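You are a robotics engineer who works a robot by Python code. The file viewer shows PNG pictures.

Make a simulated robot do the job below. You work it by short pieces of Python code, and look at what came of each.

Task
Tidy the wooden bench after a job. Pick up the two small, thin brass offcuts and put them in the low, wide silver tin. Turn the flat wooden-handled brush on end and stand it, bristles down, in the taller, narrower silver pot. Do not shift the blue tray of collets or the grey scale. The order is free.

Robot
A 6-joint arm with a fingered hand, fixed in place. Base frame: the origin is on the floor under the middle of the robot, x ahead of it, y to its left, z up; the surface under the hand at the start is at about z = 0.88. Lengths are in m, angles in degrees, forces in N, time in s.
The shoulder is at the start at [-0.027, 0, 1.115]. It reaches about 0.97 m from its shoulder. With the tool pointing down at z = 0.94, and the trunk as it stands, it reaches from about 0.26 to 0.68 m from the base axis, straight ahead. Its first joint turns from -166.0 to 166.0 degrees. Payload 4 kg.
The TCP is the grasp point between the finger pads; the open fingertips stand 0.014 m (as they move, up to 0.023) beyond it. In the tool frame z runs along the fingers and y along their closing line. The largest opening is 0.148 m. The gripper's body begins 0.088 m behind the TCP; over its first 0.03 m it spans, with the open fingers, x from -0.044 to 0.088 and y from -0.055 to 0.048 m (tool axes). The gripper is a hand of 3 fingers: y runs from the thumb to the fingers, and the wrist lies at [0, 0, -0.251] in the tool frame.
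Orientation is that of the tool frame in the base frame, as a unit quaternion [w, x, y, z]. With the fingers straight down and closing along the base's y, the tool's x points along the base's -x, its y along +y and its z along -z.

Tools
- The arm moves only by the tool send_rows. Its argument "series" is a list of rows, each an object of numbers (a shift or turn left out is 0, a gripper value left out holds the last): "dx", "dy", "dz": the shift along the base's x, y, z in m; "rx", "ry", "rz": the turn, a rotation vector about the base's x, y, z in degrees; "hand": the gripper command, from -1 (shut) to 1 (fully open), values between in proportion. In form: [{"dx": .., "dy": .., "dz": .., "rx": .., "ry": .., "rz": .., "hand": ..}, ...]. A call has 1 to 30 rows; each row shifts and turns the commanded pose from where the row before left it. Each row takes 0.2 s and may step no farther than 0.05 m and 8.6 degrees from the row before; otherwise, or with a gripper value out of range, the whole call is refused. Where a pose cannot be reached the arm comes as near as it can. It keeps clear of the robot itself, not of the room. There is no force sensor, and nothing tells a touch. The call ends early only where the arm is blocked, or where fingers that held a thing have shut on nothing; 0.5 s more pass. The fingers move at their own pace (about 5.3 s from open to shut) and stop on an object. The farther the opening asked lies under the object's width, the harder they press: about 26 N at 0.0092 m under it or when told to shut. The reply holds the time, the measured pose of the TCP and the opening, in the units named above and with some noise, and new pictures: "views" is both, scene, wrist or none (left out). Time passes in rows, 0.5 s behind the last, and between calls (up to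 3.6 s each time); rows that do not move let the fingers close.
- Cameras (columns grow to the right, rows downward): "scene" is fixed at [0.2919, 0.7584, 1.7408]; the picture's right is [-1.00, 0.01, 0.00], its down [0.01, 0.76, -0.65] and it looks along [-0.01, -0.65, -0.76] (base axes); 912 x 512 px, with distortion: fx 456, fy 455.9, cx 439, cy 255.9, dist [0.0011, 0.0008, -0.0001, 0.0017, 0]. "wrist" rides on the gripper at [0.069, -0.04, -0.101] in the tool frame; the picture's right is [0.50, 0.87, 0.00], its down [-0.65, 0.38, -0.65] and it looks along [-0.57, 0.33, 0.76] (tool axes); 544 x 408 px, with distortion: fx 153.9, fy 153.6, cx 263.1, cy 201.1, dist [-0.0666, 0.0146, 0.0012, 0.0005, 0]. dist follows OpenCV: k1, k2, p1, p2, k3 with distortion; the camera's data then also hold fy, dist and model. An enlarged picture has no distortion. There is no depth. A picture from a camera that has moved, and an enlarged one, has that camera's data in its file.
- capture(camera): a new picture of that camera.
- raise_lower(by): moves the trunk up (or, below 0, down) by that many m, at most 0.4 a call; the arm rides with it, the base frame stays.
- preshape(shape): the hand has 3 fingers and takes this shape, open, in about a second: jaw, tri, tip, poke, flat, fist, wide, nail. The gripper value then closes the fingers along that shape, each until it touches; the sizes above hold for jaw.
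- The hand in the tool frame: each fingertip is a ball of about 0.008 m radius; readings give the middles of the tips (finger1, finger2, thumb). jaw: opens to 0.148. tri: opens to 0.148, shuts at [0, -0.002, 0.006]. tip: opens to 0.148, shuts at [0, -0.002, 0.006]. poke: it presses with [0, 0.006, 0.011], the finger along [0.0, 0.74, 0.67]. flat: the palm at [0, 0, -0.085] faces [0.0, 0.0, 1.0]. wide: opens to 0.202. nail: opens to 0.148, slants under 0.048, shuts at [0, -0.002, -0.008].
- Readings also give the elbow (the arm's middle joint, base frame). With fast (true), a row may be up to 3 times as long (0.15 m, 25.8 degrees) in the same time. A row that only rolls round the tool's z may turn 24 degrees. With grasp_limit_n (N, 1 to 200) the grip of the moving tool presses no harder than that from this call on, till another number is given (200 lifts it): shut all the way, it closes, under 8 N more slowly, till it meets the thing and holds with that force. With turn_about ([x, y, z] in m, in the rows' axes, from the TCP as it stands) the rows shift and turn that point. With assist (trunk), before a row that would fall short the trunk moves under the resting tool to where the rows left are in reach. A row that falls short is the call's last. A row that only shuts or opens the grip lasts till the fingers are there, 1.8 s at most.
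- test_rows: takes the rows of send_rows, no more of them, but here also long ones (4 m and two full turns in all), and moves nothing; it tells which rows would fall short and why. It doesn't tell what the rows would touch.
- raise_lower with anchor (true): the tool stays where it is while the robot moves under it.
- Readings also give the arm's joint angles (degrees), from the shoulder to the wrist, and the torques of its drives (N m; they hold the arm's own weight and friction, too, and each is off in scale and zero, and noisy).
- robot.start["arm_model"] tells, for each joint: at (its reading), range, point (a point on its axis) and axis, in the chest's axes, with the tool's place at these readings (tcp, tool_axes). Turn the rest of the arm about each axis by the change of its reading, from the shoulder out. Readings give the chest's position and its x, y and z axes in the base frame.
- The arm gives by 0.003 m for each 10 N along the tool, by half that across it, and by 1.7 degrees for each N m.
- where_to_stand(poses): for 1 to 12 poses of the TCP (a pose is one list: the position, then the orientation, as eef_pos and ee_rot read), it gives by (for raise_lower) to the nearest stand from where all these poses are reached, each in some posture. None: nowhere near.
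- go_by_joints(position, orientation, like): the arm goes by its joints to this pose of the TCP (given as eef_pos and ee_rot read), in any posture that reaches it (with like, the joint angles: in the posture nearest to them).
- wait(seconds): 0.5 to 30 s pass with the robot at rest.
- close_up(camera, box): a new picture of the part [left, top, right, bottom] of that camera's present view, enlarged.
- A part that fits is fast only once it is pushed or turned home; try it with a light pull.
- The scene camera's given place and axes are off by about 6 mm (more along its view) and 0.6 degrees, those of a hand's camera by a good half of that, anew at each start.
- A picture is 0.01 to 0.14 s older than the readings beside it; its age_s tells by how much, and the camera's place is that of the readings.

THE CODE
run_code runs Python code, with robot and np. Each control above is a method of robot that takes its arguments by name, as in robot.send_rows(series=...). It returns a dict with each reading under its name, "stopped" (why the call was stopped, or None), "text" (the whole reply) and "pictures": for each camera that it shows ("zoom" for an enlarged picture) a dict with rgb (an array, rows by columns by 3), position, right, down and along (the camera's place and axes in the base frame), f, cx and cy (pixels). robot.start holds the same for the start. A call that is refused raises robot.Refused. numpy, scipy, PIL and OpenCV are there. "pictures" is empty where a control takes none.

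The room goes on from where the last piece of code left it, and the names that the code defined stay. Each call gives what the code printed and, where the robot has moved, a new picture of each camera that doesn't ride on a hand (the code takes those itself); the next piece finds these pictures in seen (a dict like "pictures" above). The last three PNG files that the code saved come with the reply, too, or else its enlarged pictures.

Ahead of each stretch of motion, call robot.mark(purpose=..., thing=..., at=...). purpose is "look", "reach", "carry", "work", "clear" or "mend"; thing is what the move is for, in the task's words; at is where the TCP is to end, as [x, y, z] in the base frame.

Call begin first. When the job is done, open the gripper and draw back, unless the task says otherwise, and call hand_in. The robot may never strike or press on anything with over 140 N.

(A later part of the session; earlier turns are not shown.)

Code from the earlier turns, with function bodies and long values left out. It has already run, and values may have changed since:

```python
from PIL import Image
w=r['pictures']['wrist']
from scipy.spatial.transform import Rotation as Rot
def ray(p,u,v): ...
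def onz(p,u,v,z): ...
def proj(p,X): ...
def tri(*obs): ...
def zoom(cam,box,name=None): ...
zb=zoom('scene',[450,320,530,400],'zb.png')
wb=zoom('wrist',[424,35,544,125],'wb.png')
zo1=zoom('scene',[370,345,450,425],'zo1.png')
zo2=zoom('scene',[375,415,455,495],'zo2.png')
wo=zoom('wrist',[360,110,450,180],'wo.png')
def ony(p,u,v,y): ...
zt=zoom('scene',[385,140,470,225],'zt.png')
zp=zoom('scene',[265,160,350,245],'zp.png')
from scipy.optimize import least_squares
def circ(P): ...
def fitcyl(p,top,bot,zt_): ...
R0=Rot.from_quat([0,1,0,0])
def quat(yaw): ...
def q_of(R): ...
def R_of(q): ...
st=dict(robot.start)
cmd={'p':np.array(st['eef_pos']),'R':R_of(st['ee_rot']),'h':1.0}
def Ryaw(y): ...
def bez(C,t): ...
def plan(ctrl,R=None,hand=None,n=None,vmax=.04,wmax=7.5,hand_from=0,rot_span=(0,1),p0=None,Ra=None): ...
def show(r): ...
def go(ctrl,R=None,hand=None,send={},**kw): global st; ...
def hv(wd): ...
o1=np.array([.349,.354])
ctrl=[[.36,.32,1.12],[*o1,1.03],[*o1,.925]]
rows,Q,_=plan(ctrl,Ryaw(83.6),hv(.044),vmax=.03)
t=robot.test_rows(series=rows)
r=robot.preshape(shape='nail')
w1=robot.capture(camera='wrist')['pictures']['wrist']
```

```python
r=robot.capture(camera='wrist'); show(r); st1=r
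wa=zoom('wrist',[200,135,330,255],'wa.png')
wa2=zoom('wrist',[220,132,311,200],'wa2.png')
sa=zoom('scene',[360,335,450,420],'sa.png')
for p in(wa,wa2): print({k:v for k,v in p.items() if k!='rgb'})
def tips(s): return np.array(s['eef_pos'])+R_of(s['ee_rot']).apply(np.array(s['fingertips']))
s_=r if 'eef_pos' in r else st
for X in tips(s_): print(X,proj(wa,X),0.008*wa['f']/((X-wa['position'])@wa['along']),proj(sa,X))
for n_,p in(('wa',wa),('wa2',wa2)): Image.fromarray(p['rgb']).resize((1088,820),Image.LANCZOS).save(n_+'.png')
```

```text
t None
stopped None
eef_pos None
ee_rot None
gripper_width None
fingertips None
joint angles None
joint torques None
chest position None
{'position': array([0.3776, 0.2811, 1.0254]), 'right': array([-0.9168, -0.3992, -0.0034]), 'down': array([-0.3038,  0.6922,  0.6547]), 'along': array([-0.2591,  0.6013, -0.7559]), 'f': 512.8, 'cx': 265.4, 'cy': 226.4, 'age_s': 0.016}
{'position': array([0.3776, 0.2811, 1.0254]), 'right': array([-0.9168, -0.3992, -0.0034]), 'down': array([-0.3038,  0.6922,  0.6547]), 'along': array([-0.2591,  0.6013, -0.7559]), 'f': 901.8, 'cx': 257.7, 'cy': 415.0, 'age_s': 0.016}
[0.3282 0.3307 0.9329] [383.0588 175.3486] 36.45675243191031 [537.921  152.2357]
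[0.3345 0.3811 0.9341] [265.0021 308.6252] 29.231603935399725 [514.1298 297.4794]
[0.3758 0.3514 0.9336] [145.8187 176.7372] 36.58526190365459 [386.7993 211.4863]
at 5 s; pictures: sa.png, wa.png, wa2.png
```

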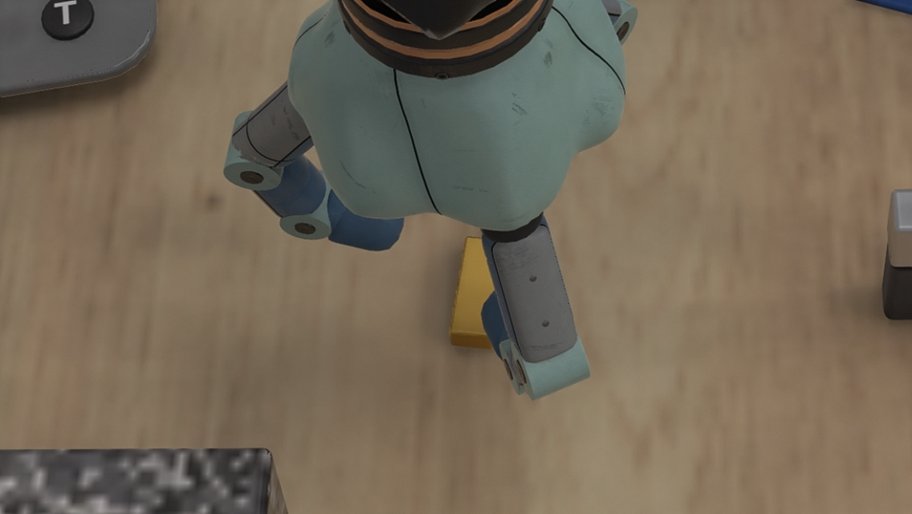

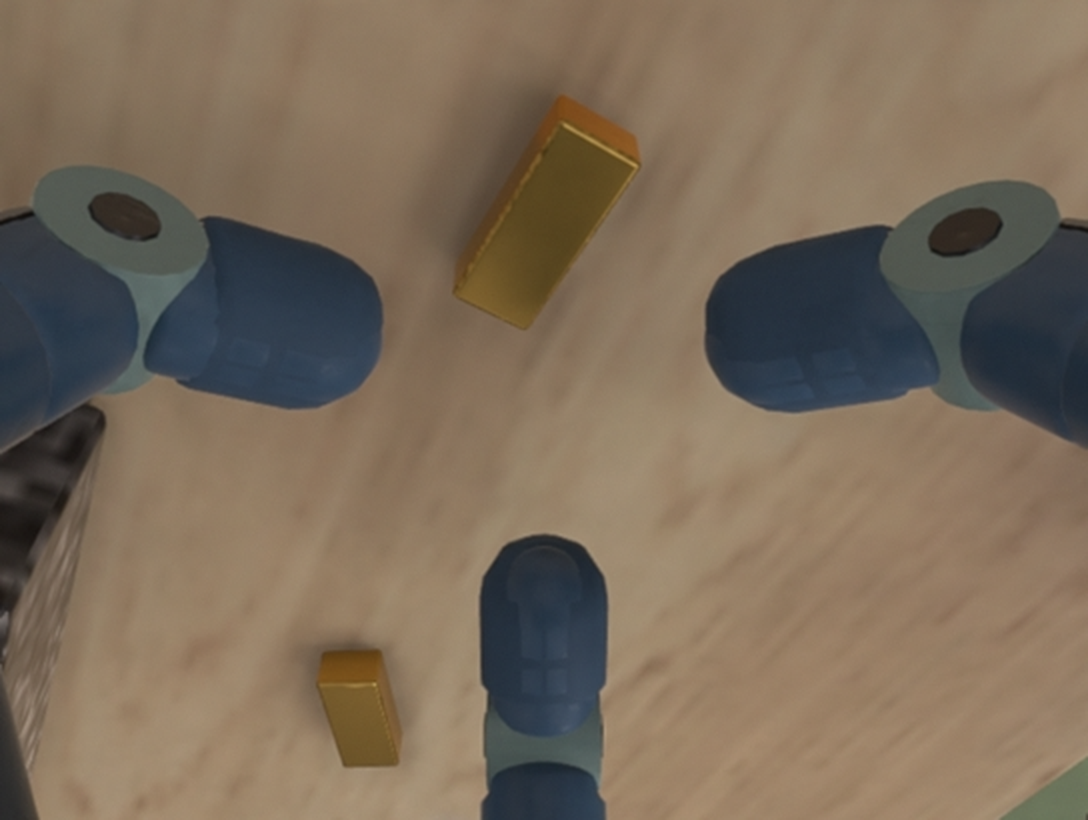

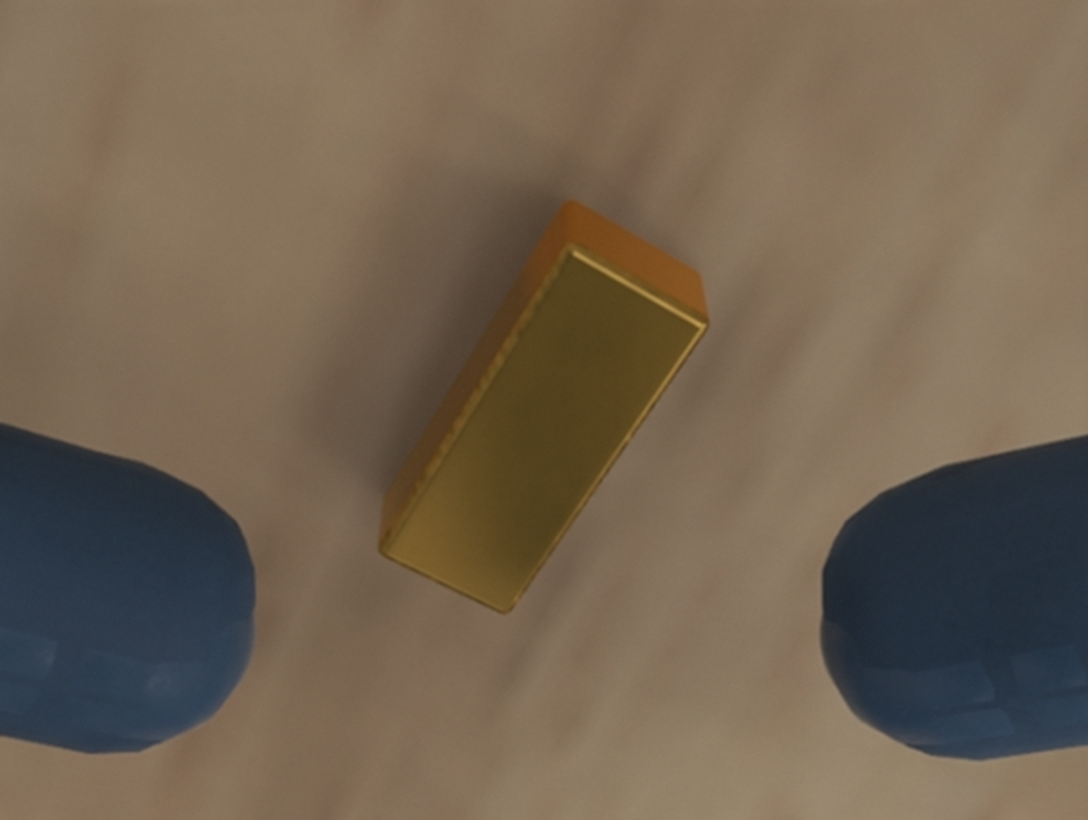

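```python
def camR(p): 
    M=np.c_[p['right'],p['down'],p['along']]; U,_,V=np.linalg.svd(M); return U@V
for s_,p in((robot.start,w),(st,wa)):
    Rt=R_of(s_['ee_rot']); print(Rt.inv().apply(p['position']-np.array(s_['eef_pos']))); print(Rt.inv().as_matrix()@camR(p))
ct=np.array([.0693,-.04,-.101]); a_=np.arcsin(.7558)
cR=np.c_[[.5,.866,0],[-.866*np.sin(a_),.5*np.sin(a_),-np.cos(a_)],[-.866*np.cos(a_),.5*np.cos(a_),np.sin(a_)]]
def toolpose(p):
    Rt=camR(p)@cR.T; return p['position']-Rt@ct,Rot.from_matrix(Rt)
print(toolpose(wa)[0],q_of(toolpose(wa)[1]),toolpose(w)[0])
def isw(p): return p['position'][2]<1.7
def corr(p,x):
    d=x[:6] if isw(p) else x[6:12]
    M=camR(p); q=dict(p); q['position']=p['position']+M@d[:3]
    M=M@Rot.from_rotvec(d[3:]).as_matrix(); q['right'],q['down'],q['along']=M.T; return q
h=lambda u,v:((u+.5)/2-.5,(v+.5)/2-.5)
F={
'a0':[(zo1,434,187),(wa2,*h(571,246))],
'a1':[(zo1,479,191),(wa2,*h(709,321)),(wo,164,160)],
'a2':[(zo1,463,293),(wa2,*h(509,615)),(wo,196,202)],
'a3':[(zo1,418,289),(wa2,*h(378,551))],
'b0':[(zo2,397,208),(wo,307,314),(wa,*h(318,684))],
'b1':[(zo2,441,185),(wo,323,290),(wa,*h(379,683))],
'b2':[(zo2,493,296),(wo,385,293),(wa,*h(398,766))],
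'b3':[(zo2,448,319),(wo,368,317),(wa,*h(343,767))],
'f0':[(zb,376,299),(wb,241,245)],'f1':[(zb,376,340),(wb,252,264)],'f2':[(zb,512,298),(wb,372,134)],'f3':[(zb,515,340),(wb,383,155)],
'tray':[(zb,109,35),(w,*h(745,174)),(w1,*h(846,54))],
'knot':[(zo1,165,150),(w1,*h(360,177))],
}
K=[]
tp,tR=toolpose(wa); TP=tp+tR.apply(np.array(st['fingertips']))
K+=[(TP[0],wa,*h(783,332),.0007),(TP[1],wa,*h(544,595),.0007),(TP[2],wa,*h(305,330),.0007)]
K+=[(TP[2],sa,378,224,.002)]
T0=tips(robot.start); K+=[(T0[0],zt,185,250,.002),(T0[1],zp,445,132,.002)]
def ba():
    names=list(F); X0=np.array([tri(*F[n])[0] for n in names])
    def f(x):
        out=list(x[:3]/.003)+list(x[3:6]/.006)+list(x[6:9]/[.006,.006,.01])+list(x[9:12]/.01)
        for i,n in enumerate(names):
            X=x[12+3*i:15+3*i]
            for p,u,v in F[n]:
                o,d=ray(corr(p,x),u,v); D=np.linalg.norm(X-o); sg=np.hypot(.0004,D*1.2/p['f']) if not isw(p) else np.hypot(.0004,D*max(.003,.7/p['f']))
                out+=list(np.cross(X-o,d)/sg)
        for X,p,u,v,sg in K:
            o,d=ray(corr(p,x),u,v); out+=list(np.cross(X-o,d)/sg)
        return out
    s=least_squares(f,np.r_[np.zeros(12),X0.ravel()],x_scale=.001)
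    C=np.linalg.inv(s.jac.T@s.jac)
    print('cost',s.cost,s.x[:12]); print('K res',s.fun[-3*len(K):].reshape(-1,3))
    P={n:s.x[12+3*i:15+3*i] for i,n in enumerate(names)}
    for i,n in enumerate(names): print(n,P[n],np.sqrt(np.diag(C))[12+3*i:15+3*i])
    return s.x[:12],P
cx_,PP=ba()
print(np.mean([PP['a%d'%i] for i in range(4)],0),np.mean([PP['b%d'%i] for i in range(4)],0))
q=corr(wa2,cx_)
for hh in(.007,.008,.009,.010,.011): print(hh,proj(q,PP['a0']-[0,0,hh])*2,proj(q,PP['a1']-[0,0,hh])*2)
```

```text
[ 0.0699 -0.0404 -0.1005]
[[ 0.4999 -0.6538 -0.568 ]
 [ 0.8661  0.3789  0.3261]
 [ 0.0021 -0.655   0.7557]]
[ 0.0688 -0.0395 -0.1001]
[[ 0.5002 -0.6563 -0.5648]
 [ 0.8659  0.3774  0.3283]
 [-0.0023 -0.6533  0.7571]]
[0.346  0.3546 0.9244] [0.0015756514234881106, -0.6660738643118264, 0.7458838886088839, -0.0005910304496414868] [0.4654 0.0429 1.1786]
cost 6.624238690023172 [-0.0019  0.0028 -0.0013  0.0045  0.0049 -0.0017  0.0009  0.0013  0.0118
  0.0016 -0.0013 -0.0074]
K res [[-0.2292  0.7136  0.4778]
 [-0.4744  0.0571  0.2827]
 [ 0.0521 -1.1011 -0.7931]
 [ 0.3032 -0.3211  0.1928]
 [-0.2523  0.3633 -0.4814]
 [ 0.3755 -0.2415  0.4548]]
a0 [0.3515 0.3348 0.8883] [0.0006 0.0008 0.0017]
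a1 [0.3379 0.336  0.8878] [0.0007 0.0008 0.0016]
a2 [0.3414 0.3693 0.8877] [0.0007 0.001  0.0016]
a3 [0.3551 0.3679 0.8876] [0.0007 0.001  0.0016]
b0 [0.3466 0.4761 0.8871] [0.0009 0.0014 0.0017]
b1 [0.3345 0.4698 0.8872] [0.0009 0.0014 0.0016]
b2 [0.3193 0.4996 0.8871] [0.001  0.0015 0.0017]
b3 [0.3315 0.5056 0.8872] [0.001  0.0015 0.0017]
f0 [0.2144 0.3468 0.9438] [0.0011 0.0013 0.002 ]
f1 [0.215  0.3598 0.9436] [0.0011 0.0013 0.0021]
f2 [0.1743 0.3463 0.9433] [0.0012 0.0014 0.0021]
f3 [0.1744 0.3594 0.9427] [0.0013 0.0014 0.0021]
tray [0.2931 0.2161 0.8805] [0.0009 0.0011 0.0021]
knot [0.4381 0.3172 0.8783] [0.0008 0.001  0.0021]
[0.3465 0.352  0.8879] [0.333  0.4878 0.8871]
0.007 [567.1055 211.0523] [705.0484 285.1252]
0.008 [566.853  206.3606] [704.128  280.2123]
0.009 [566.6031 201.716 ] [703.2166 275.3472]
0.01 [566.3556 197.1179] [702.3141 270.5294]
0.011 [566.1107 192.5655] [701.4202 265.758 ]
at 5 s; pictures: none, as the robot has not moved
```

```python
cmd['p']=np.array([.3463,.3545,.925])
robot.mark(purpose='reach',thing='first brass offcut',at=[.340,.3527,.8795])
go([[.340,.3527,.905],[.340,.3527,.8795]],n=6)
wc=zoom('wrist',[200,135,330,255]); Image.fromarray(wc['rgb']).resize((1088,820),Image.LANCZOS).save('wc.png')
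sc=zoom('scene',[360,335,450,420],'sc.png')
print(toolpose(wc)[0]); 
for n in('a0','a1','a2','a3'): print(proj(corr(wc,cx_),PP[n])*2)
```

```text
6 rows
t 6.7
stopped None
eef_pos [0.3419, 0.3528, 0.8806]
ee_rot [0.003, -0.666, 0.746, 0.0]
gripper_width 0.0466
fingertips [[0.0255, 0.0156, -0.0076], [-0.0253, 0.015, -0.0085], [-0.0005, -0.0294, -0.008]]
joint angles [-44.2, 33.3, 0.0, 103.0, -9.3, 37.9, -122.3]
joint torques [-2.78, -17.06, 0.87, -4.44, 0.07, 0.36, 0.13]
chest position [-0.0568, 0.0001, 1.1189]
[0.3401 0.3531 0.8781]
[514.257  288.4983]
[623.1236 338.1921]
[480.3149 524.1348]
[382.924  485.1309]
at 7 s; pictures: scene, wc.png, sc.png
```

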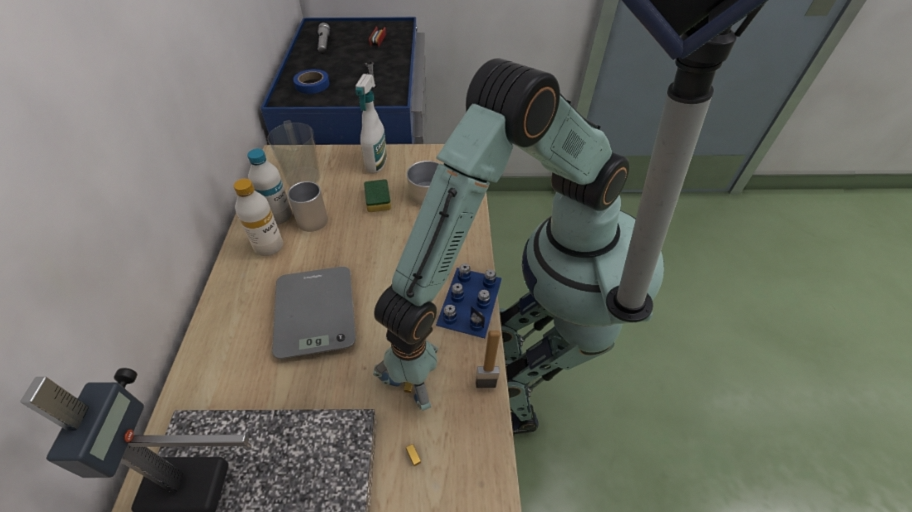

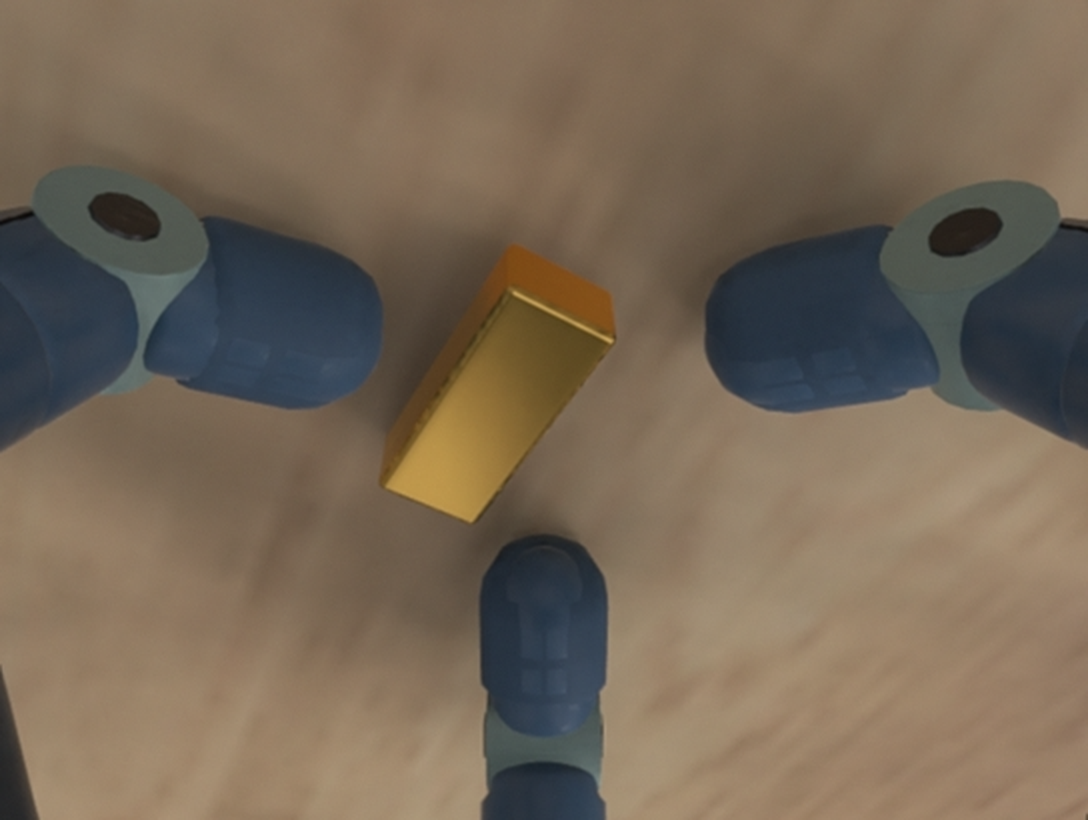

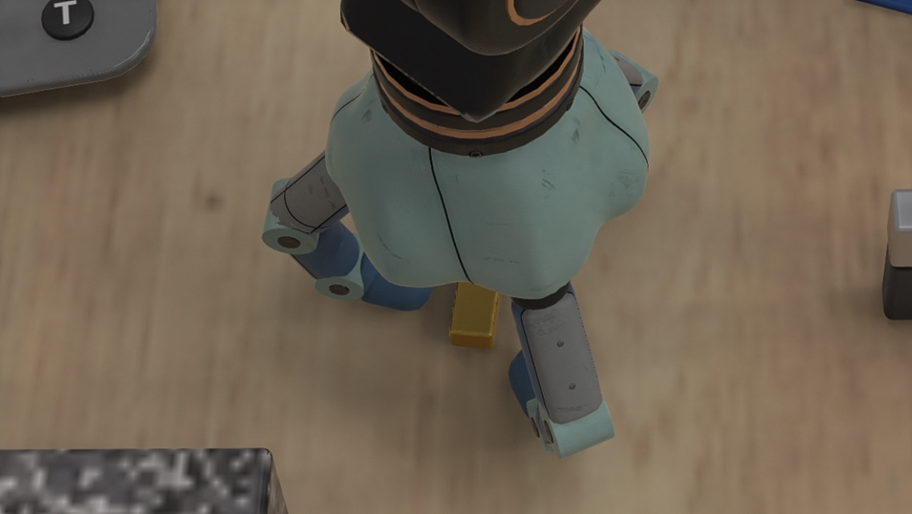

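```python
def rows_(rows,**kw):
    global st
    st=robot.send_rows(series=rows,**kw)
    for r_ in rows:
        cmd['p']=cmd['p']+[r_.get('dx',0),r_.get('dy',0),r_.get('dz',0)]
        cmd['R']=Rot.from_rotvec([r_.get('rx',0),r_.get('ry',0),r_.get('rz',0)],degrees=True)*cmd['R']
    show(st)
    if st['stopped']: print(st['text'])
    return st
rows_([{'dz':-.002}])
def wz(name,box=[200,135,330,255]):
    p=zoom('wrist',box); Image.fromarray(p['rgb']).resize((1088,820),Image.LANCZOS).save(name+'.png'); return p
wd=wz('wd'); print(toolpose(wd)[0],cmd['p'])
```

```text
t 7.1
stopped None
eef_pos [0.3403, 0.3515, 0.8791]
ee_rot [0.003, -0.666, 0.746, 0.001]
gripper_width 0.0463
fingertips [[0.026, 0.0156, -0.0088], [-0.0253, 0.0149, -0.0087], [-0.0005, -0.0294, -0.008]]
joint angles [-44.2, 33.4, 0.0, 103.0, -9.3, 37.8, -122.3]
joint torques [-2.03, -14.22, 0.41, -4.15, 0.19, 0.26, 0.08]
chest position [-0.057, -0.0001, 1.1189]
[0.3403 0.3521 0.8785] [0.34   0.3527 0.8775]
at 7 s; pictures: scene, wd.png
```

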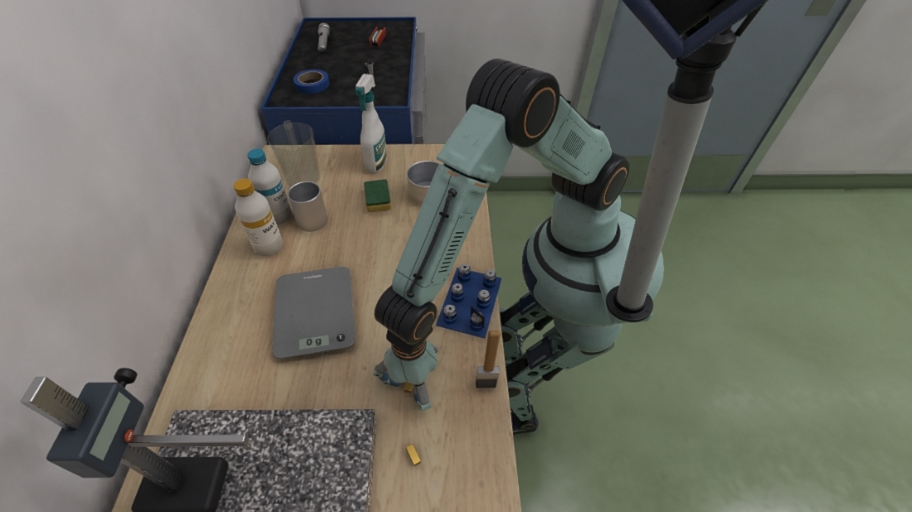

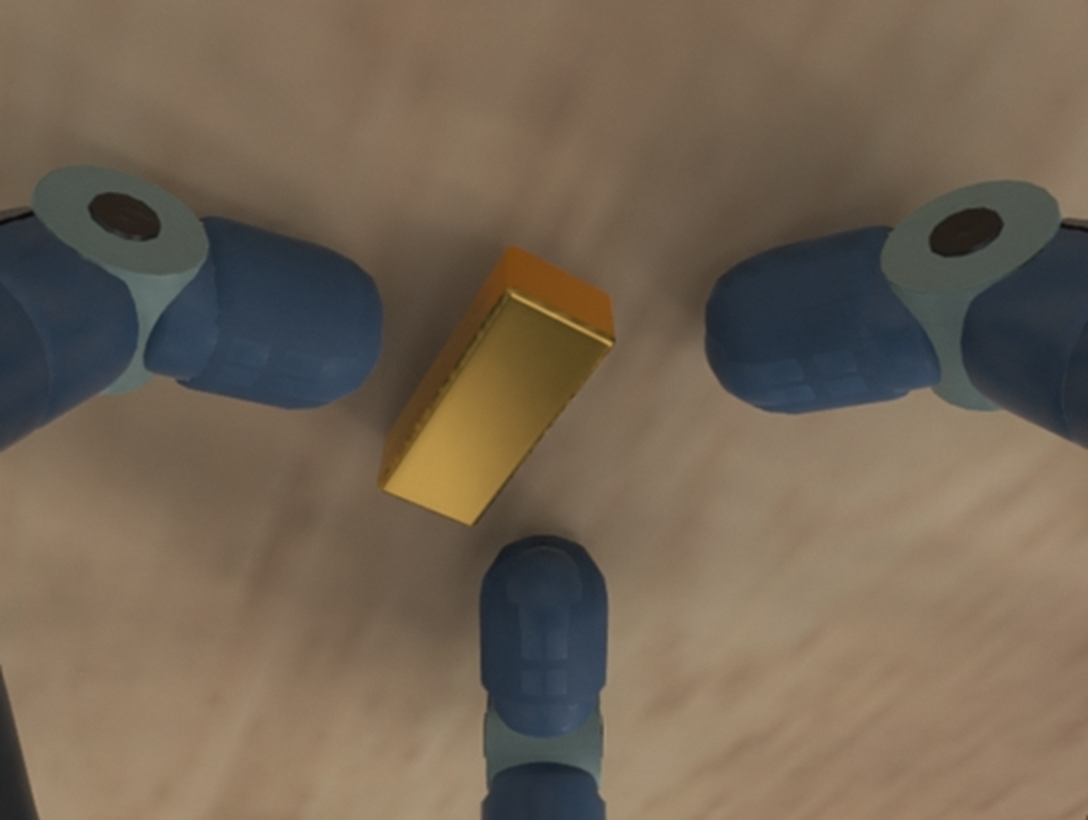

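```python
rows_([{'dz':.0007,'hand':-1},{'hand':-1},{'hand':-1}],grasp_limit_n=5)
we=wz('we')
```

```text
t 9.1
stopped None
eef_pos [0.3406, 0.3515, 0.8786]
ee_rot [0.003, -0.666, 0.746, 0.0]
gripper_width 0.0181
fingertips [[0.0125, 0.0086, -0.0088], [-0.0109, 0.0085, -0.0081], [0.0004, -0.0177, -0.0095]]
joint angles [-44.2, 33.5, 0.0, 103.0, -9.3, 37.7, -122.2]
joint torques [-2.82, -16.11, 1.07, -4.19, 0.12, 0.52, 0.13]
chest position [-0.0569, -0.0, 1.1189]
at 9 s; pictures: scene, we.png
```

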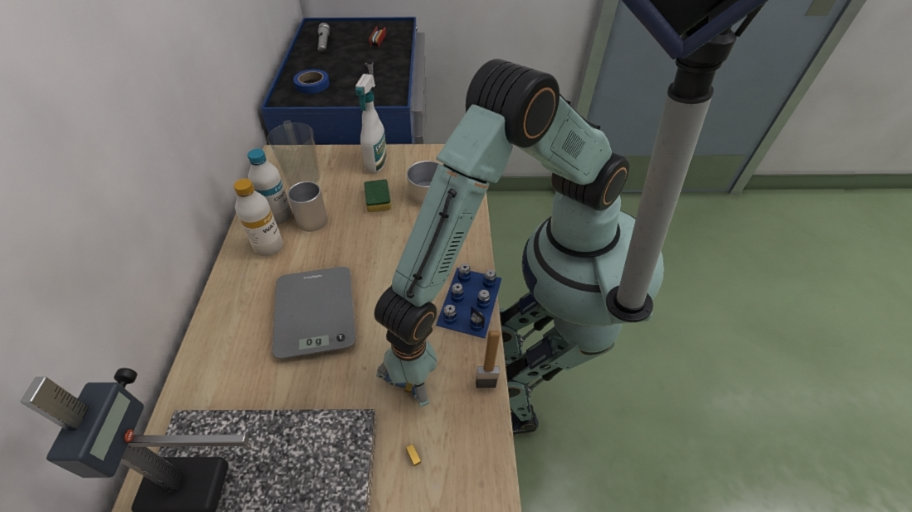

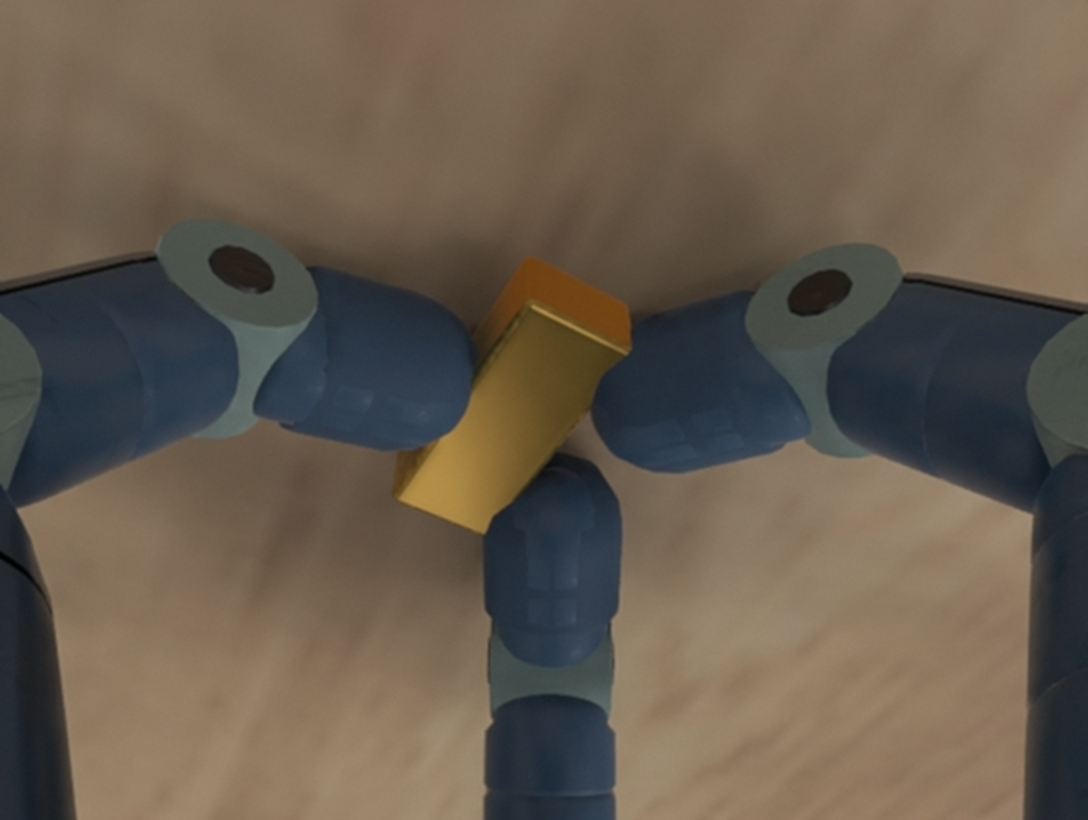

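```python
def toolray(p,u,v):
    o,d=ray(corr(p,cx_),u,v); tp,tR=toolpose(p); return tR.inv().apply(o-tp),tR.inv().apply(d)
def thumbpt(p,u,v,x=.009):
    o,d=toolray(p,u,v); return o+d*(x-o[0])/d[0]
print('open .046',thumbpt(w1,*h(312,371)),thumbpt(w1,*h(266,371)),thumbpt(w1,*h(405,331)),thumbpt(wa,*h(125,216)),thumbpt(wa,*h(75,166)))
print('held',thumbpt(we,*h(241,269)))
print('open',thumbpt(w,*h(300,371)),thumbpt(w,*h(315,294)))
ZT=.8785
tin=fitcyl(corr(zt,cx_),[(330,205),(454,126),(578,203),(452,284),(380,143),(540,256),(370,259)],[(455,394),(385,378),(530,373),(350,340),(562,338)],ZT)[0]
pot=fitcyl(corr(zp,cx_),[(336,207),(420,259),(534,180),(480,132),(390,142),(500,232)],[(470,433),(410,414),(550,407),(578,365)],ZT)[0]
print(tin,pot)
robot.mark(purpose='carry',thing='first brass offcut',at=[float(tin[0]),float(tin[1]),.935])
rows_([{'dz':.005},{'dz':.008},{'dz':.008},{'dz':.008}])
wf=wz('wf')
w2=robot.capture(camera='wrist')['pictures']['wrist']; Image.fromarray(w2['rgb']).resize((1088,816)).save('w2.png')
```

```text
open .046 [ 0.009  -0.0638 -0.0472] [ 0.009  -0.0708 -0.0521] [ 0.009  -0.0513 -0.0162] [ 0.009  -0.0506 -0.0167] [ 0.009  -0.0566 -0.0126]
held [ 0.009  -0.0393 -0.0167]
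open [ 0.009  -0.0657 -0.0485] [ 0.009  -0.0778 -0.018 ]
[ 0.3178 -0.2247  0.0544  0.9438] [ 0.6206 -0.1084  0.0398  0.9796]
t 10.3
stopped None
eef_pos [0.3413, 0.3512, 0.9068]
ee_rot [0.003, -0.666, 0.746, 0.001]
gripper_width 0.0178
fingertips [[0.0118, 0.007, -0.0087], [-0.0125, 0.0073, -0.0087], [-0.0004, -0.0189, -0.0084]]
joint angles [-44.5, 30.4, 0.0, 102.7, -8.7, 41.1, -122.8]
joint torques [-2.75, -15.95, 1.03, -5.25, 0.23, 0.48, 0.03]
chest position [-0.0568, 0.0001, 1.1189]
at 10 s; pictures: scene, wf.png, w2.png
```

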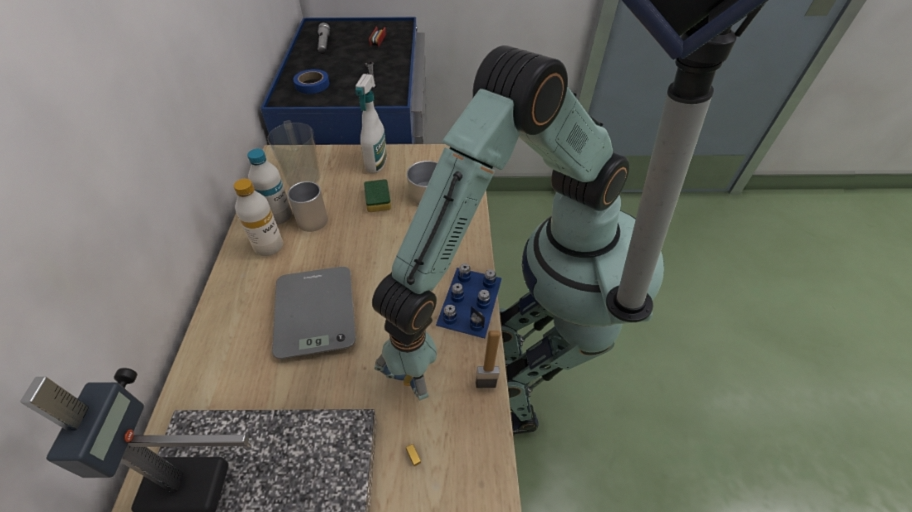

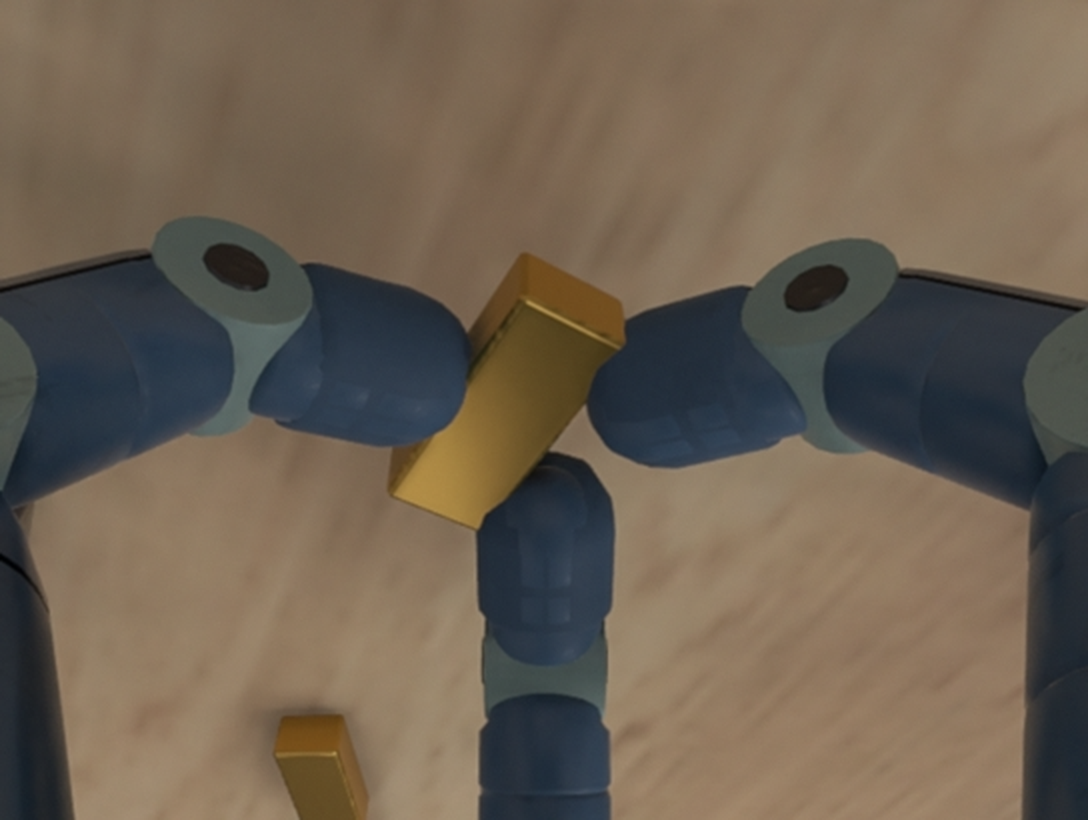

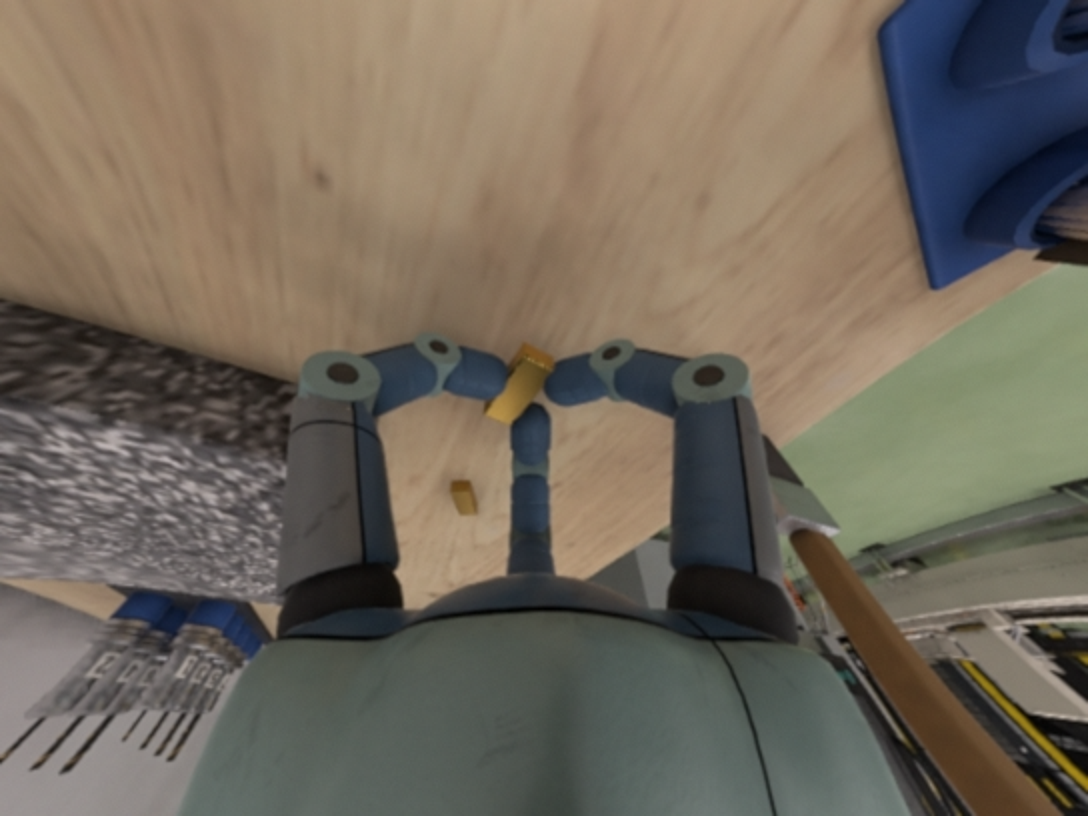

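```python
cmd['p']=np.array([.3408,.3518,.907])
ctrl=[[.345,.34,1.04],[.42,.05,1.04],[tin[0],tin[1],1.06],[tin[0],tin[1],.965]]
rows,Q,_=plan(ctrl,Ryaw(45),vmax=.04); print(Q[::2]); t=robot.test_rows(series=rows); print(t['text'])
assert 'every row is in reach' in t['text']
go(ctrl,Ryaw(45),vmax=.04)
wg=wz('wg',[165,80,365,250]); print(toolpose(wg)[0])
sg=zoom('scene',[385,130,470,215],'sg.png')
```

```text
[[ 0.3408  0.3518  0.907 ]
 [ 0.3417  0.3488  0.9225]
 [ 0.3475  0.3232  0.9612]
 [ 0.3574  0.2595  0.9965]
 [ 0.3638  0.186   1.0163]
 [ 0.3657  0.1103  1.0275]
 [ 0.3632  0.034   1.033 ]
 [ 0.3563 -0.0422  1.0335]
 [ 0.3448 -0.1176  1.0275]
 [ 0.3292 -0.1874  1.0099]
 [ 0.3189 -0.2217  0.9804]
 [ 0.3178 -0.2247  0.965 ]]
every row is in reach
fingertips at the last pose, as now bent (base frame): [[0.304, -0.228, 0.975], [0.321, -0.211, 0.975], [0.331, -0.238, 0.974]]
22 rows
t 15.2
stopped None
eef_pos [0.3185, -0.2236, 0.9653]
ee_rot [-0.005, -0.378, 0.926, -0.003]
gripper_width 0.0178
fingertips [[0.0118, 0.007, -0.0087], [-0.0125, 0.0073, -0.0087], [-0.0004, -0.0189, -0.0084]]
joint angles [33.7, 12.6, 0.0, 120.3, 5.9, 40.6, -172.4]
joint torques [0.02, -12.17, 0.77, -4.72, 0.06, 0.33, 0.17]
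chest position [-0.0568, 0.0001, 1.1189]
[ 0.3203 -0.2216  0.9641]
at 15 s; pictures: scene, wg.png, sg.png
```

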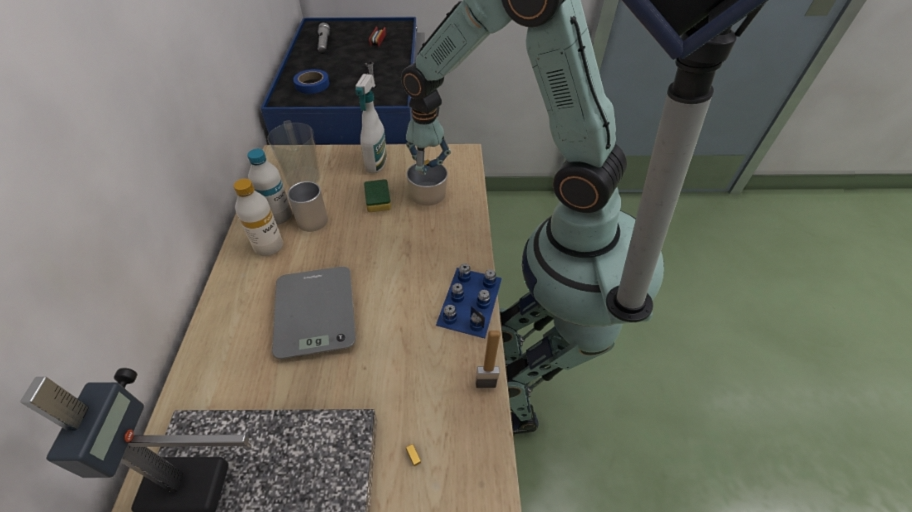

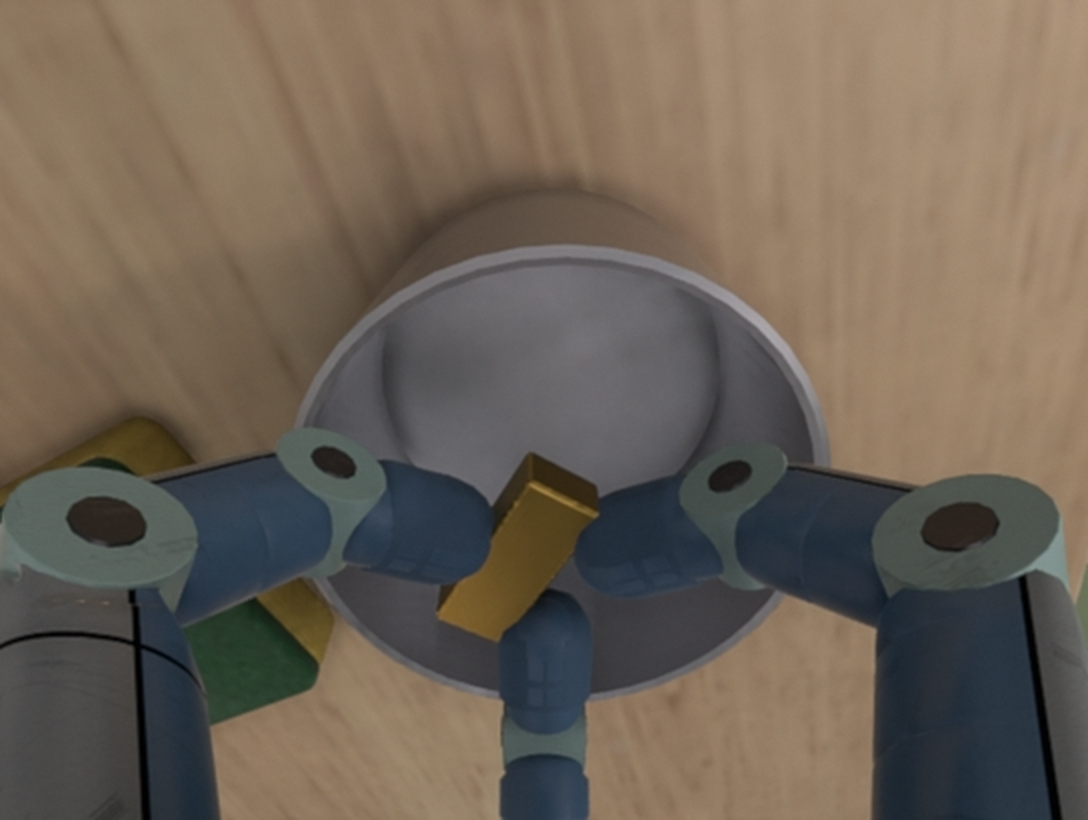

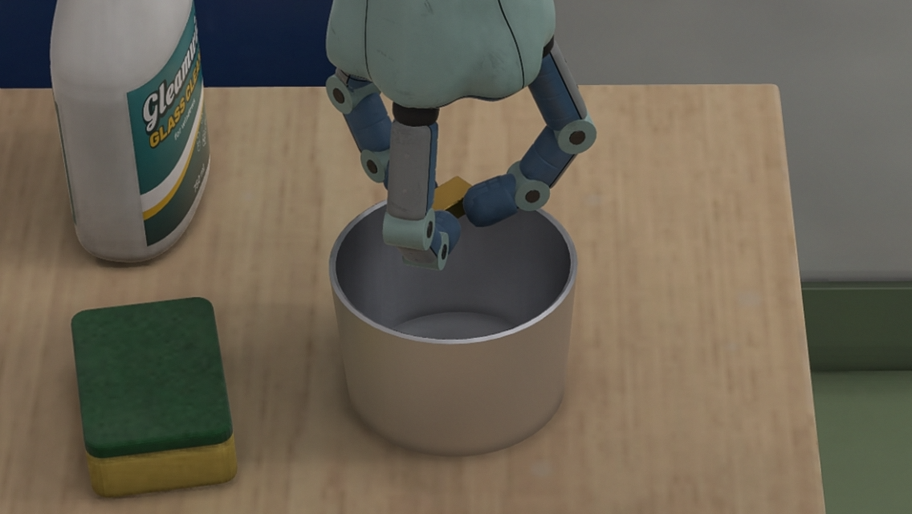

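```python
rimw=[h(*q) for q in [(560,244),(430,275),(340,343),(299,415),(700,272),(790,350),(829,450),(340,628),(430,680),(640,691),(740,642)]]
rims=[(329,262),(578,262),(452,344),(380,326),(530,323),(345,224),(560,222)]
def fitrim(obs,x0):
    def f(x): return [np.linalg.norm(onz(corr(p,cx_),*q,x[3])[:2]-x[:2])-x[2] for p,qs in obs for q in qs]
    s=least_squares(f,x0); return s.x,np.abs(s.fun).max()
print(fitrim([(wg,rimw),(sg,rims)],tin))
for zz in(.94,.944,.948): print(zz,circ([onz(corr(wg,cx_),*q,zz) for q in rimw]),circ([onz(corr(sg,cx_),*q,zz) for q in rims]))
def meanpose(n=8):
    L=[toolpose(robot.capture(camera='wrist')['pictures']['wrist']) for _ in range(n)]
    P=np.array([l[0] for l in L]); return P.mean(0),P.std(0),Rot.concatenate([l[1] for l in L]).mean()
m=meanpose(); print(m[0],m[1],q_of(m[2]))
for X in tips(st): print(proj(corr(sg,cx_),X))
```

```text
(array([ 0.3184, -0.2157,  0.0544,  0.9514]), np.float64(0.0017845558553557725))
0.94 (array([ 0.3206, -0.2079]), np.float64(0.05933523925442209)) (array([ 0.3181, -0.2305]), np.float64(0.05590079903823239))
0.944 (array([ 0.32  , -0.2106]), np.float64(0.05749348509597566)) (array([ 0.318 , -0.2255]), np.float64(0.05561812662694638))
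0.948 (array([ 0.3194, -0.2134]), np.float64(0.05565173093752857)) (array([ 0.3179, -0.2206]), np.float64(0.05533545421565852))
[ 0.3203 -0.2216  0.9641] [0. 0. 0.] [0.005875091127994636, 0.3779510734266826, -0.9258013920490195, 0.003201855704795088]
[481.1625 204.5815]
[441.5019 229.6929]
[420.6815 191.1355]
at 15 s; pictures: none, as the robot has not moved
```

```python
cmd['p']=np.array([.3188,-.2232,.965])
robot.mark(purpose='carry',thing='first brass offcut',at=[.318,-.217,.940])
go([[.318,-.217,.957],[.318,-.217,.940]],Ryaw(40),n=4)
robot.mark(purpose='clear',thing='first brass offcut',at=[.318,-.217,.940])
rows_([{'hand':hv(.032)}])
wh=wz('wh',[165,80,365,250])
sh=zoom('scene',[385,130,470,215],'sh.png')
```

```text
4 rows
t 16.4
stopped None
eef_pos [0.319, -0.2185, 0.9415]
ee_rot [-0.001, -0.343, 0.939, 0.0]
gripper_width 0.0177
fingertips [[0.0118, 0.007, -0.0087], [-0.0125, 0.0073, -0.0087], [-0.0004, -0.0189, -0.0084]]
joint angles [33.4, 14.9, 0.0, 122.2, 7.4, 36.5, -169.2]
joint torques [0.89, -11.86, 1.18, -4.17, 0.22, 0.33, 0.03]
chest position [-0.0569, 0.0002, 1.1189]
t 17.7
stopped None
eef_pos [0.3173, -0.2177, 0.9422]
ee_rot [-0.002, -0.343, 0.939, -0.001]
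gripper_width 0.0326
fingertips [[0.0201, 0.0116, -0.0088], [-0.0212, 0.0119, -0.0086], [0.0002, -0.0259, -0.0093]]
joint angles [33.4, 14.8, 0.0, 122.2, 7.2, 36.5, -169.0]
joint torques [0.03, -11.07, 0.96, -3.82, -0.05, 0.32, 0.08]
chest position [-0.0569, 0.0003, 1.1189]
at 18 s; pictures: scene, wh.png, sh.png
```

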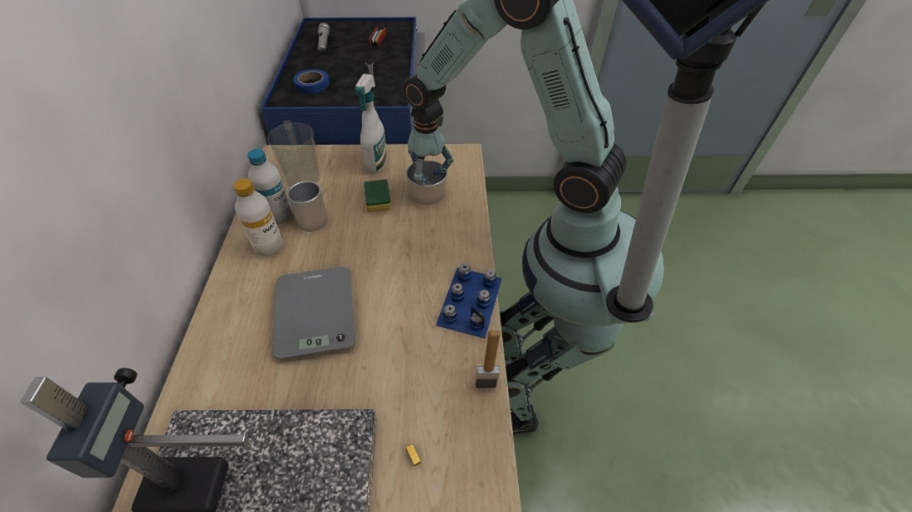

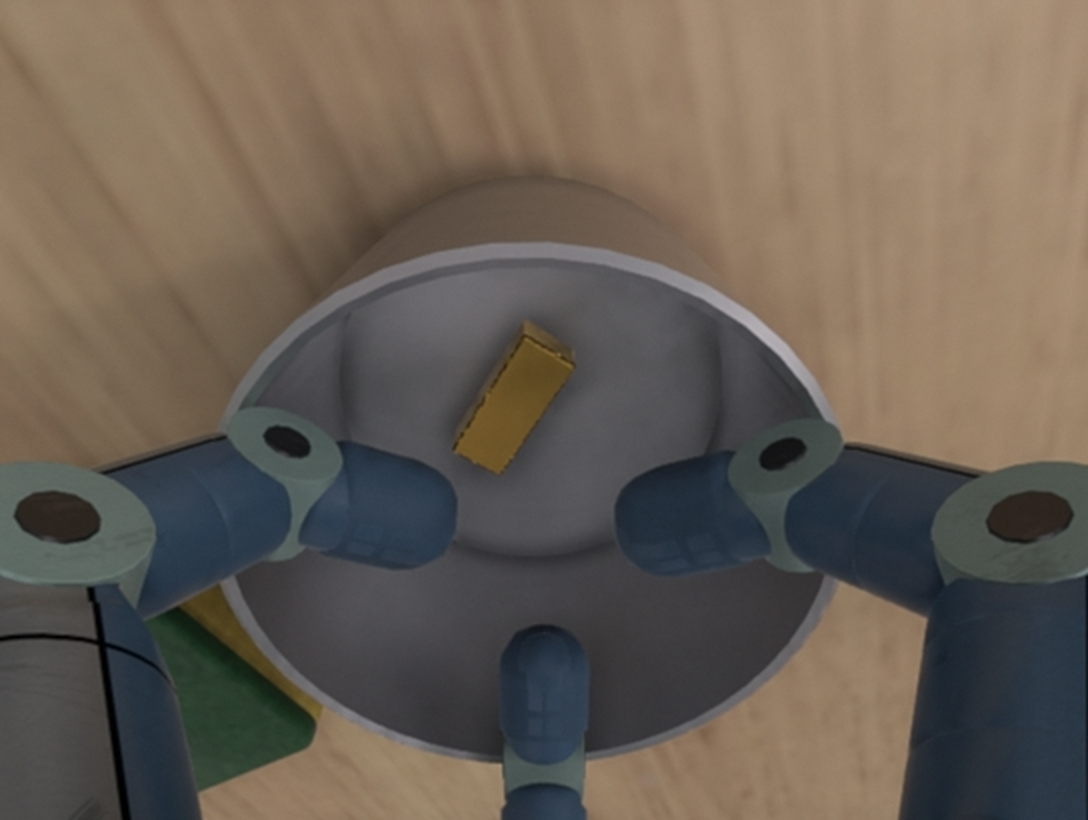

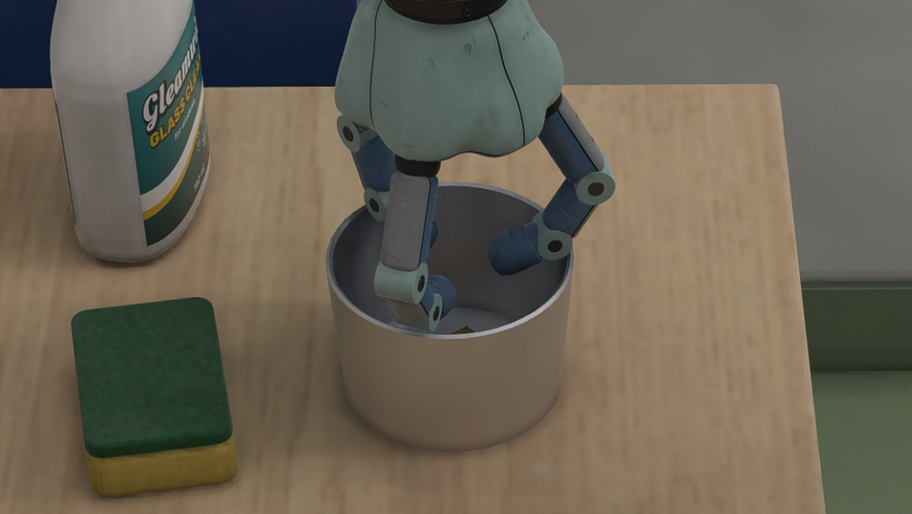

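```python
c=lambda p:corr(p,cx_)
print('granite foot',tri((c(zo1),246,483),(c(wa),*h(104,413))),onz(c(wa),*h(104,413),ZT))
print('granite top',tri((c(zo1),226,413),(c(wa),*h(24,578))))
print([onz(c(zo2),*q,ZT) for q in((214,35),(187,300),(163,510))])
o2=np.mean([PP['b%d'%i] for i in range(4)],0)[:2]
yt=np.array([np.cos(np.radians(207)),np.sin(np.radians(207))]); g2=o2+.006*yt; print(g2)
cmd['p']=np.array([.318,-.2178,.941])
ctrl=[[.318,-.2178,1.07],[.42,.05,1.04],[*(g2+[.02,-.02]),1.05],[*g2,.97],[*g2,.905]]
rows,Q,_=plan(ctrl,Ryaw(117),hv(.042),vmax=.045,hand_from=5); print(Q[::2]); t=robot.test_rows(series=rows); print(t['text'])
```

```text
granite foot (array([0.4036, 0.4237, 0.8785]), [0.00031367112733860517, 0.00031367112733848867]) [0.4039 0.4237 0.8785]
granite top (array([0.4038, 0.4206, 0.9221]), [0.0010341727011465346, 0.001034172701146498])
[array([0.4033, 0.424 , 0.8785]), array([0.4044, 0.498 , 0.8785]), array([0.4059, 0.5509, 0.8785])]
[0.3276 0.485 ]
[[ 0.318  -0.2178  0.941 ]
 [ 0.3188 -0.2156  0.9585]
 [ 0.328  -0.1832  0.9977]
 [ 0.3435 -0.1048  1.0237]
 [ 0.3543 -0.0167  1.0336]
 [ 0.3602  0.0725  1.0359]
 [ 0.3618  0.1619  1.0331]
 [ 0.3594  0.2509  1.0256]
 [ 0.3529  0.339   1.0118]
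 [ 0.342   0.4239  0.9864]
 [ 0.3306  0.4772  0.9434]
 [ 0.3277  0.485   0.9094]]
every row is in reach
fingertips at the last pose, as now bent (base frame): [[0.326, 0.462, 0.914], [0.306, 0.498, 0.913], [0.35, 0.496, 0.914]]
at 18 s; pictures: scene
```

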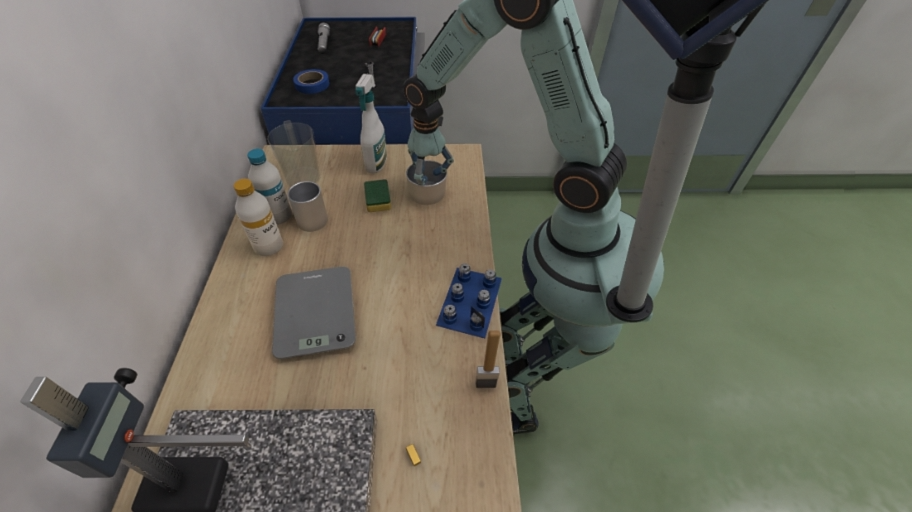

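```python
ctrl=[[.318,-.2178,1.0],[.318,-.2178,1.07],[.43,.05,1.04],[*(g2+[.01,-.02]),1.06],[*g2,.98],[*g2,.905]]
kw=dict(vmax=.045,hand_from=5,rot_span=(.06,.95))
rows,Q,_=plan(ctrl,Ryaw(117),hv(.042),**kw); t=robot.test_rows(series=rows); assert 'every row is in reach' in t['text']
robot.mark(purpose='reach',thing='second brass offcut',at=[float(g2[0]),float(g2[1]),.8785])
go(ctrl,Ryaw(117),hv(.042),**kw)
wi=wz('wi'); print(toolpose(wi)[0])
for n in('b0','b1','b2','b3'): print(proj(c(wi),PP[n])*2)
si=zoom('scene',[350,400,450,500],'si.png')
```

```text
24 rows
t 22.8
stopped None
eef_pos [0.3265, 0.4857, 0.9047]
ee_rot [-0.001, 0.853, -0.522, 0.0]
gripper_width 0.0402
fingertips [[0.0248, 0.0137, -0.0076], [-0.0248, 0.0134, -0.0083], [-0.0001, -0.0297, -0.0079]]
joint angles [-54.7, 43.3, 0.0, 79.7, -8.5, 52.5, -147.4]
joint torques [-3.06, -19.45, 0.73, -5.3, 0.07, 0.32, 0.09]
chest position [-0.0568, 0.0001, 1.1189]
[0.3269 0.4874 0.9037]
[531.5388 165.4878]
[623.049  215.6194]
[497.4048 393.9549]
[415.0969 355.6914]
at 23 s; pictures: scene, wi.png, si.png
```

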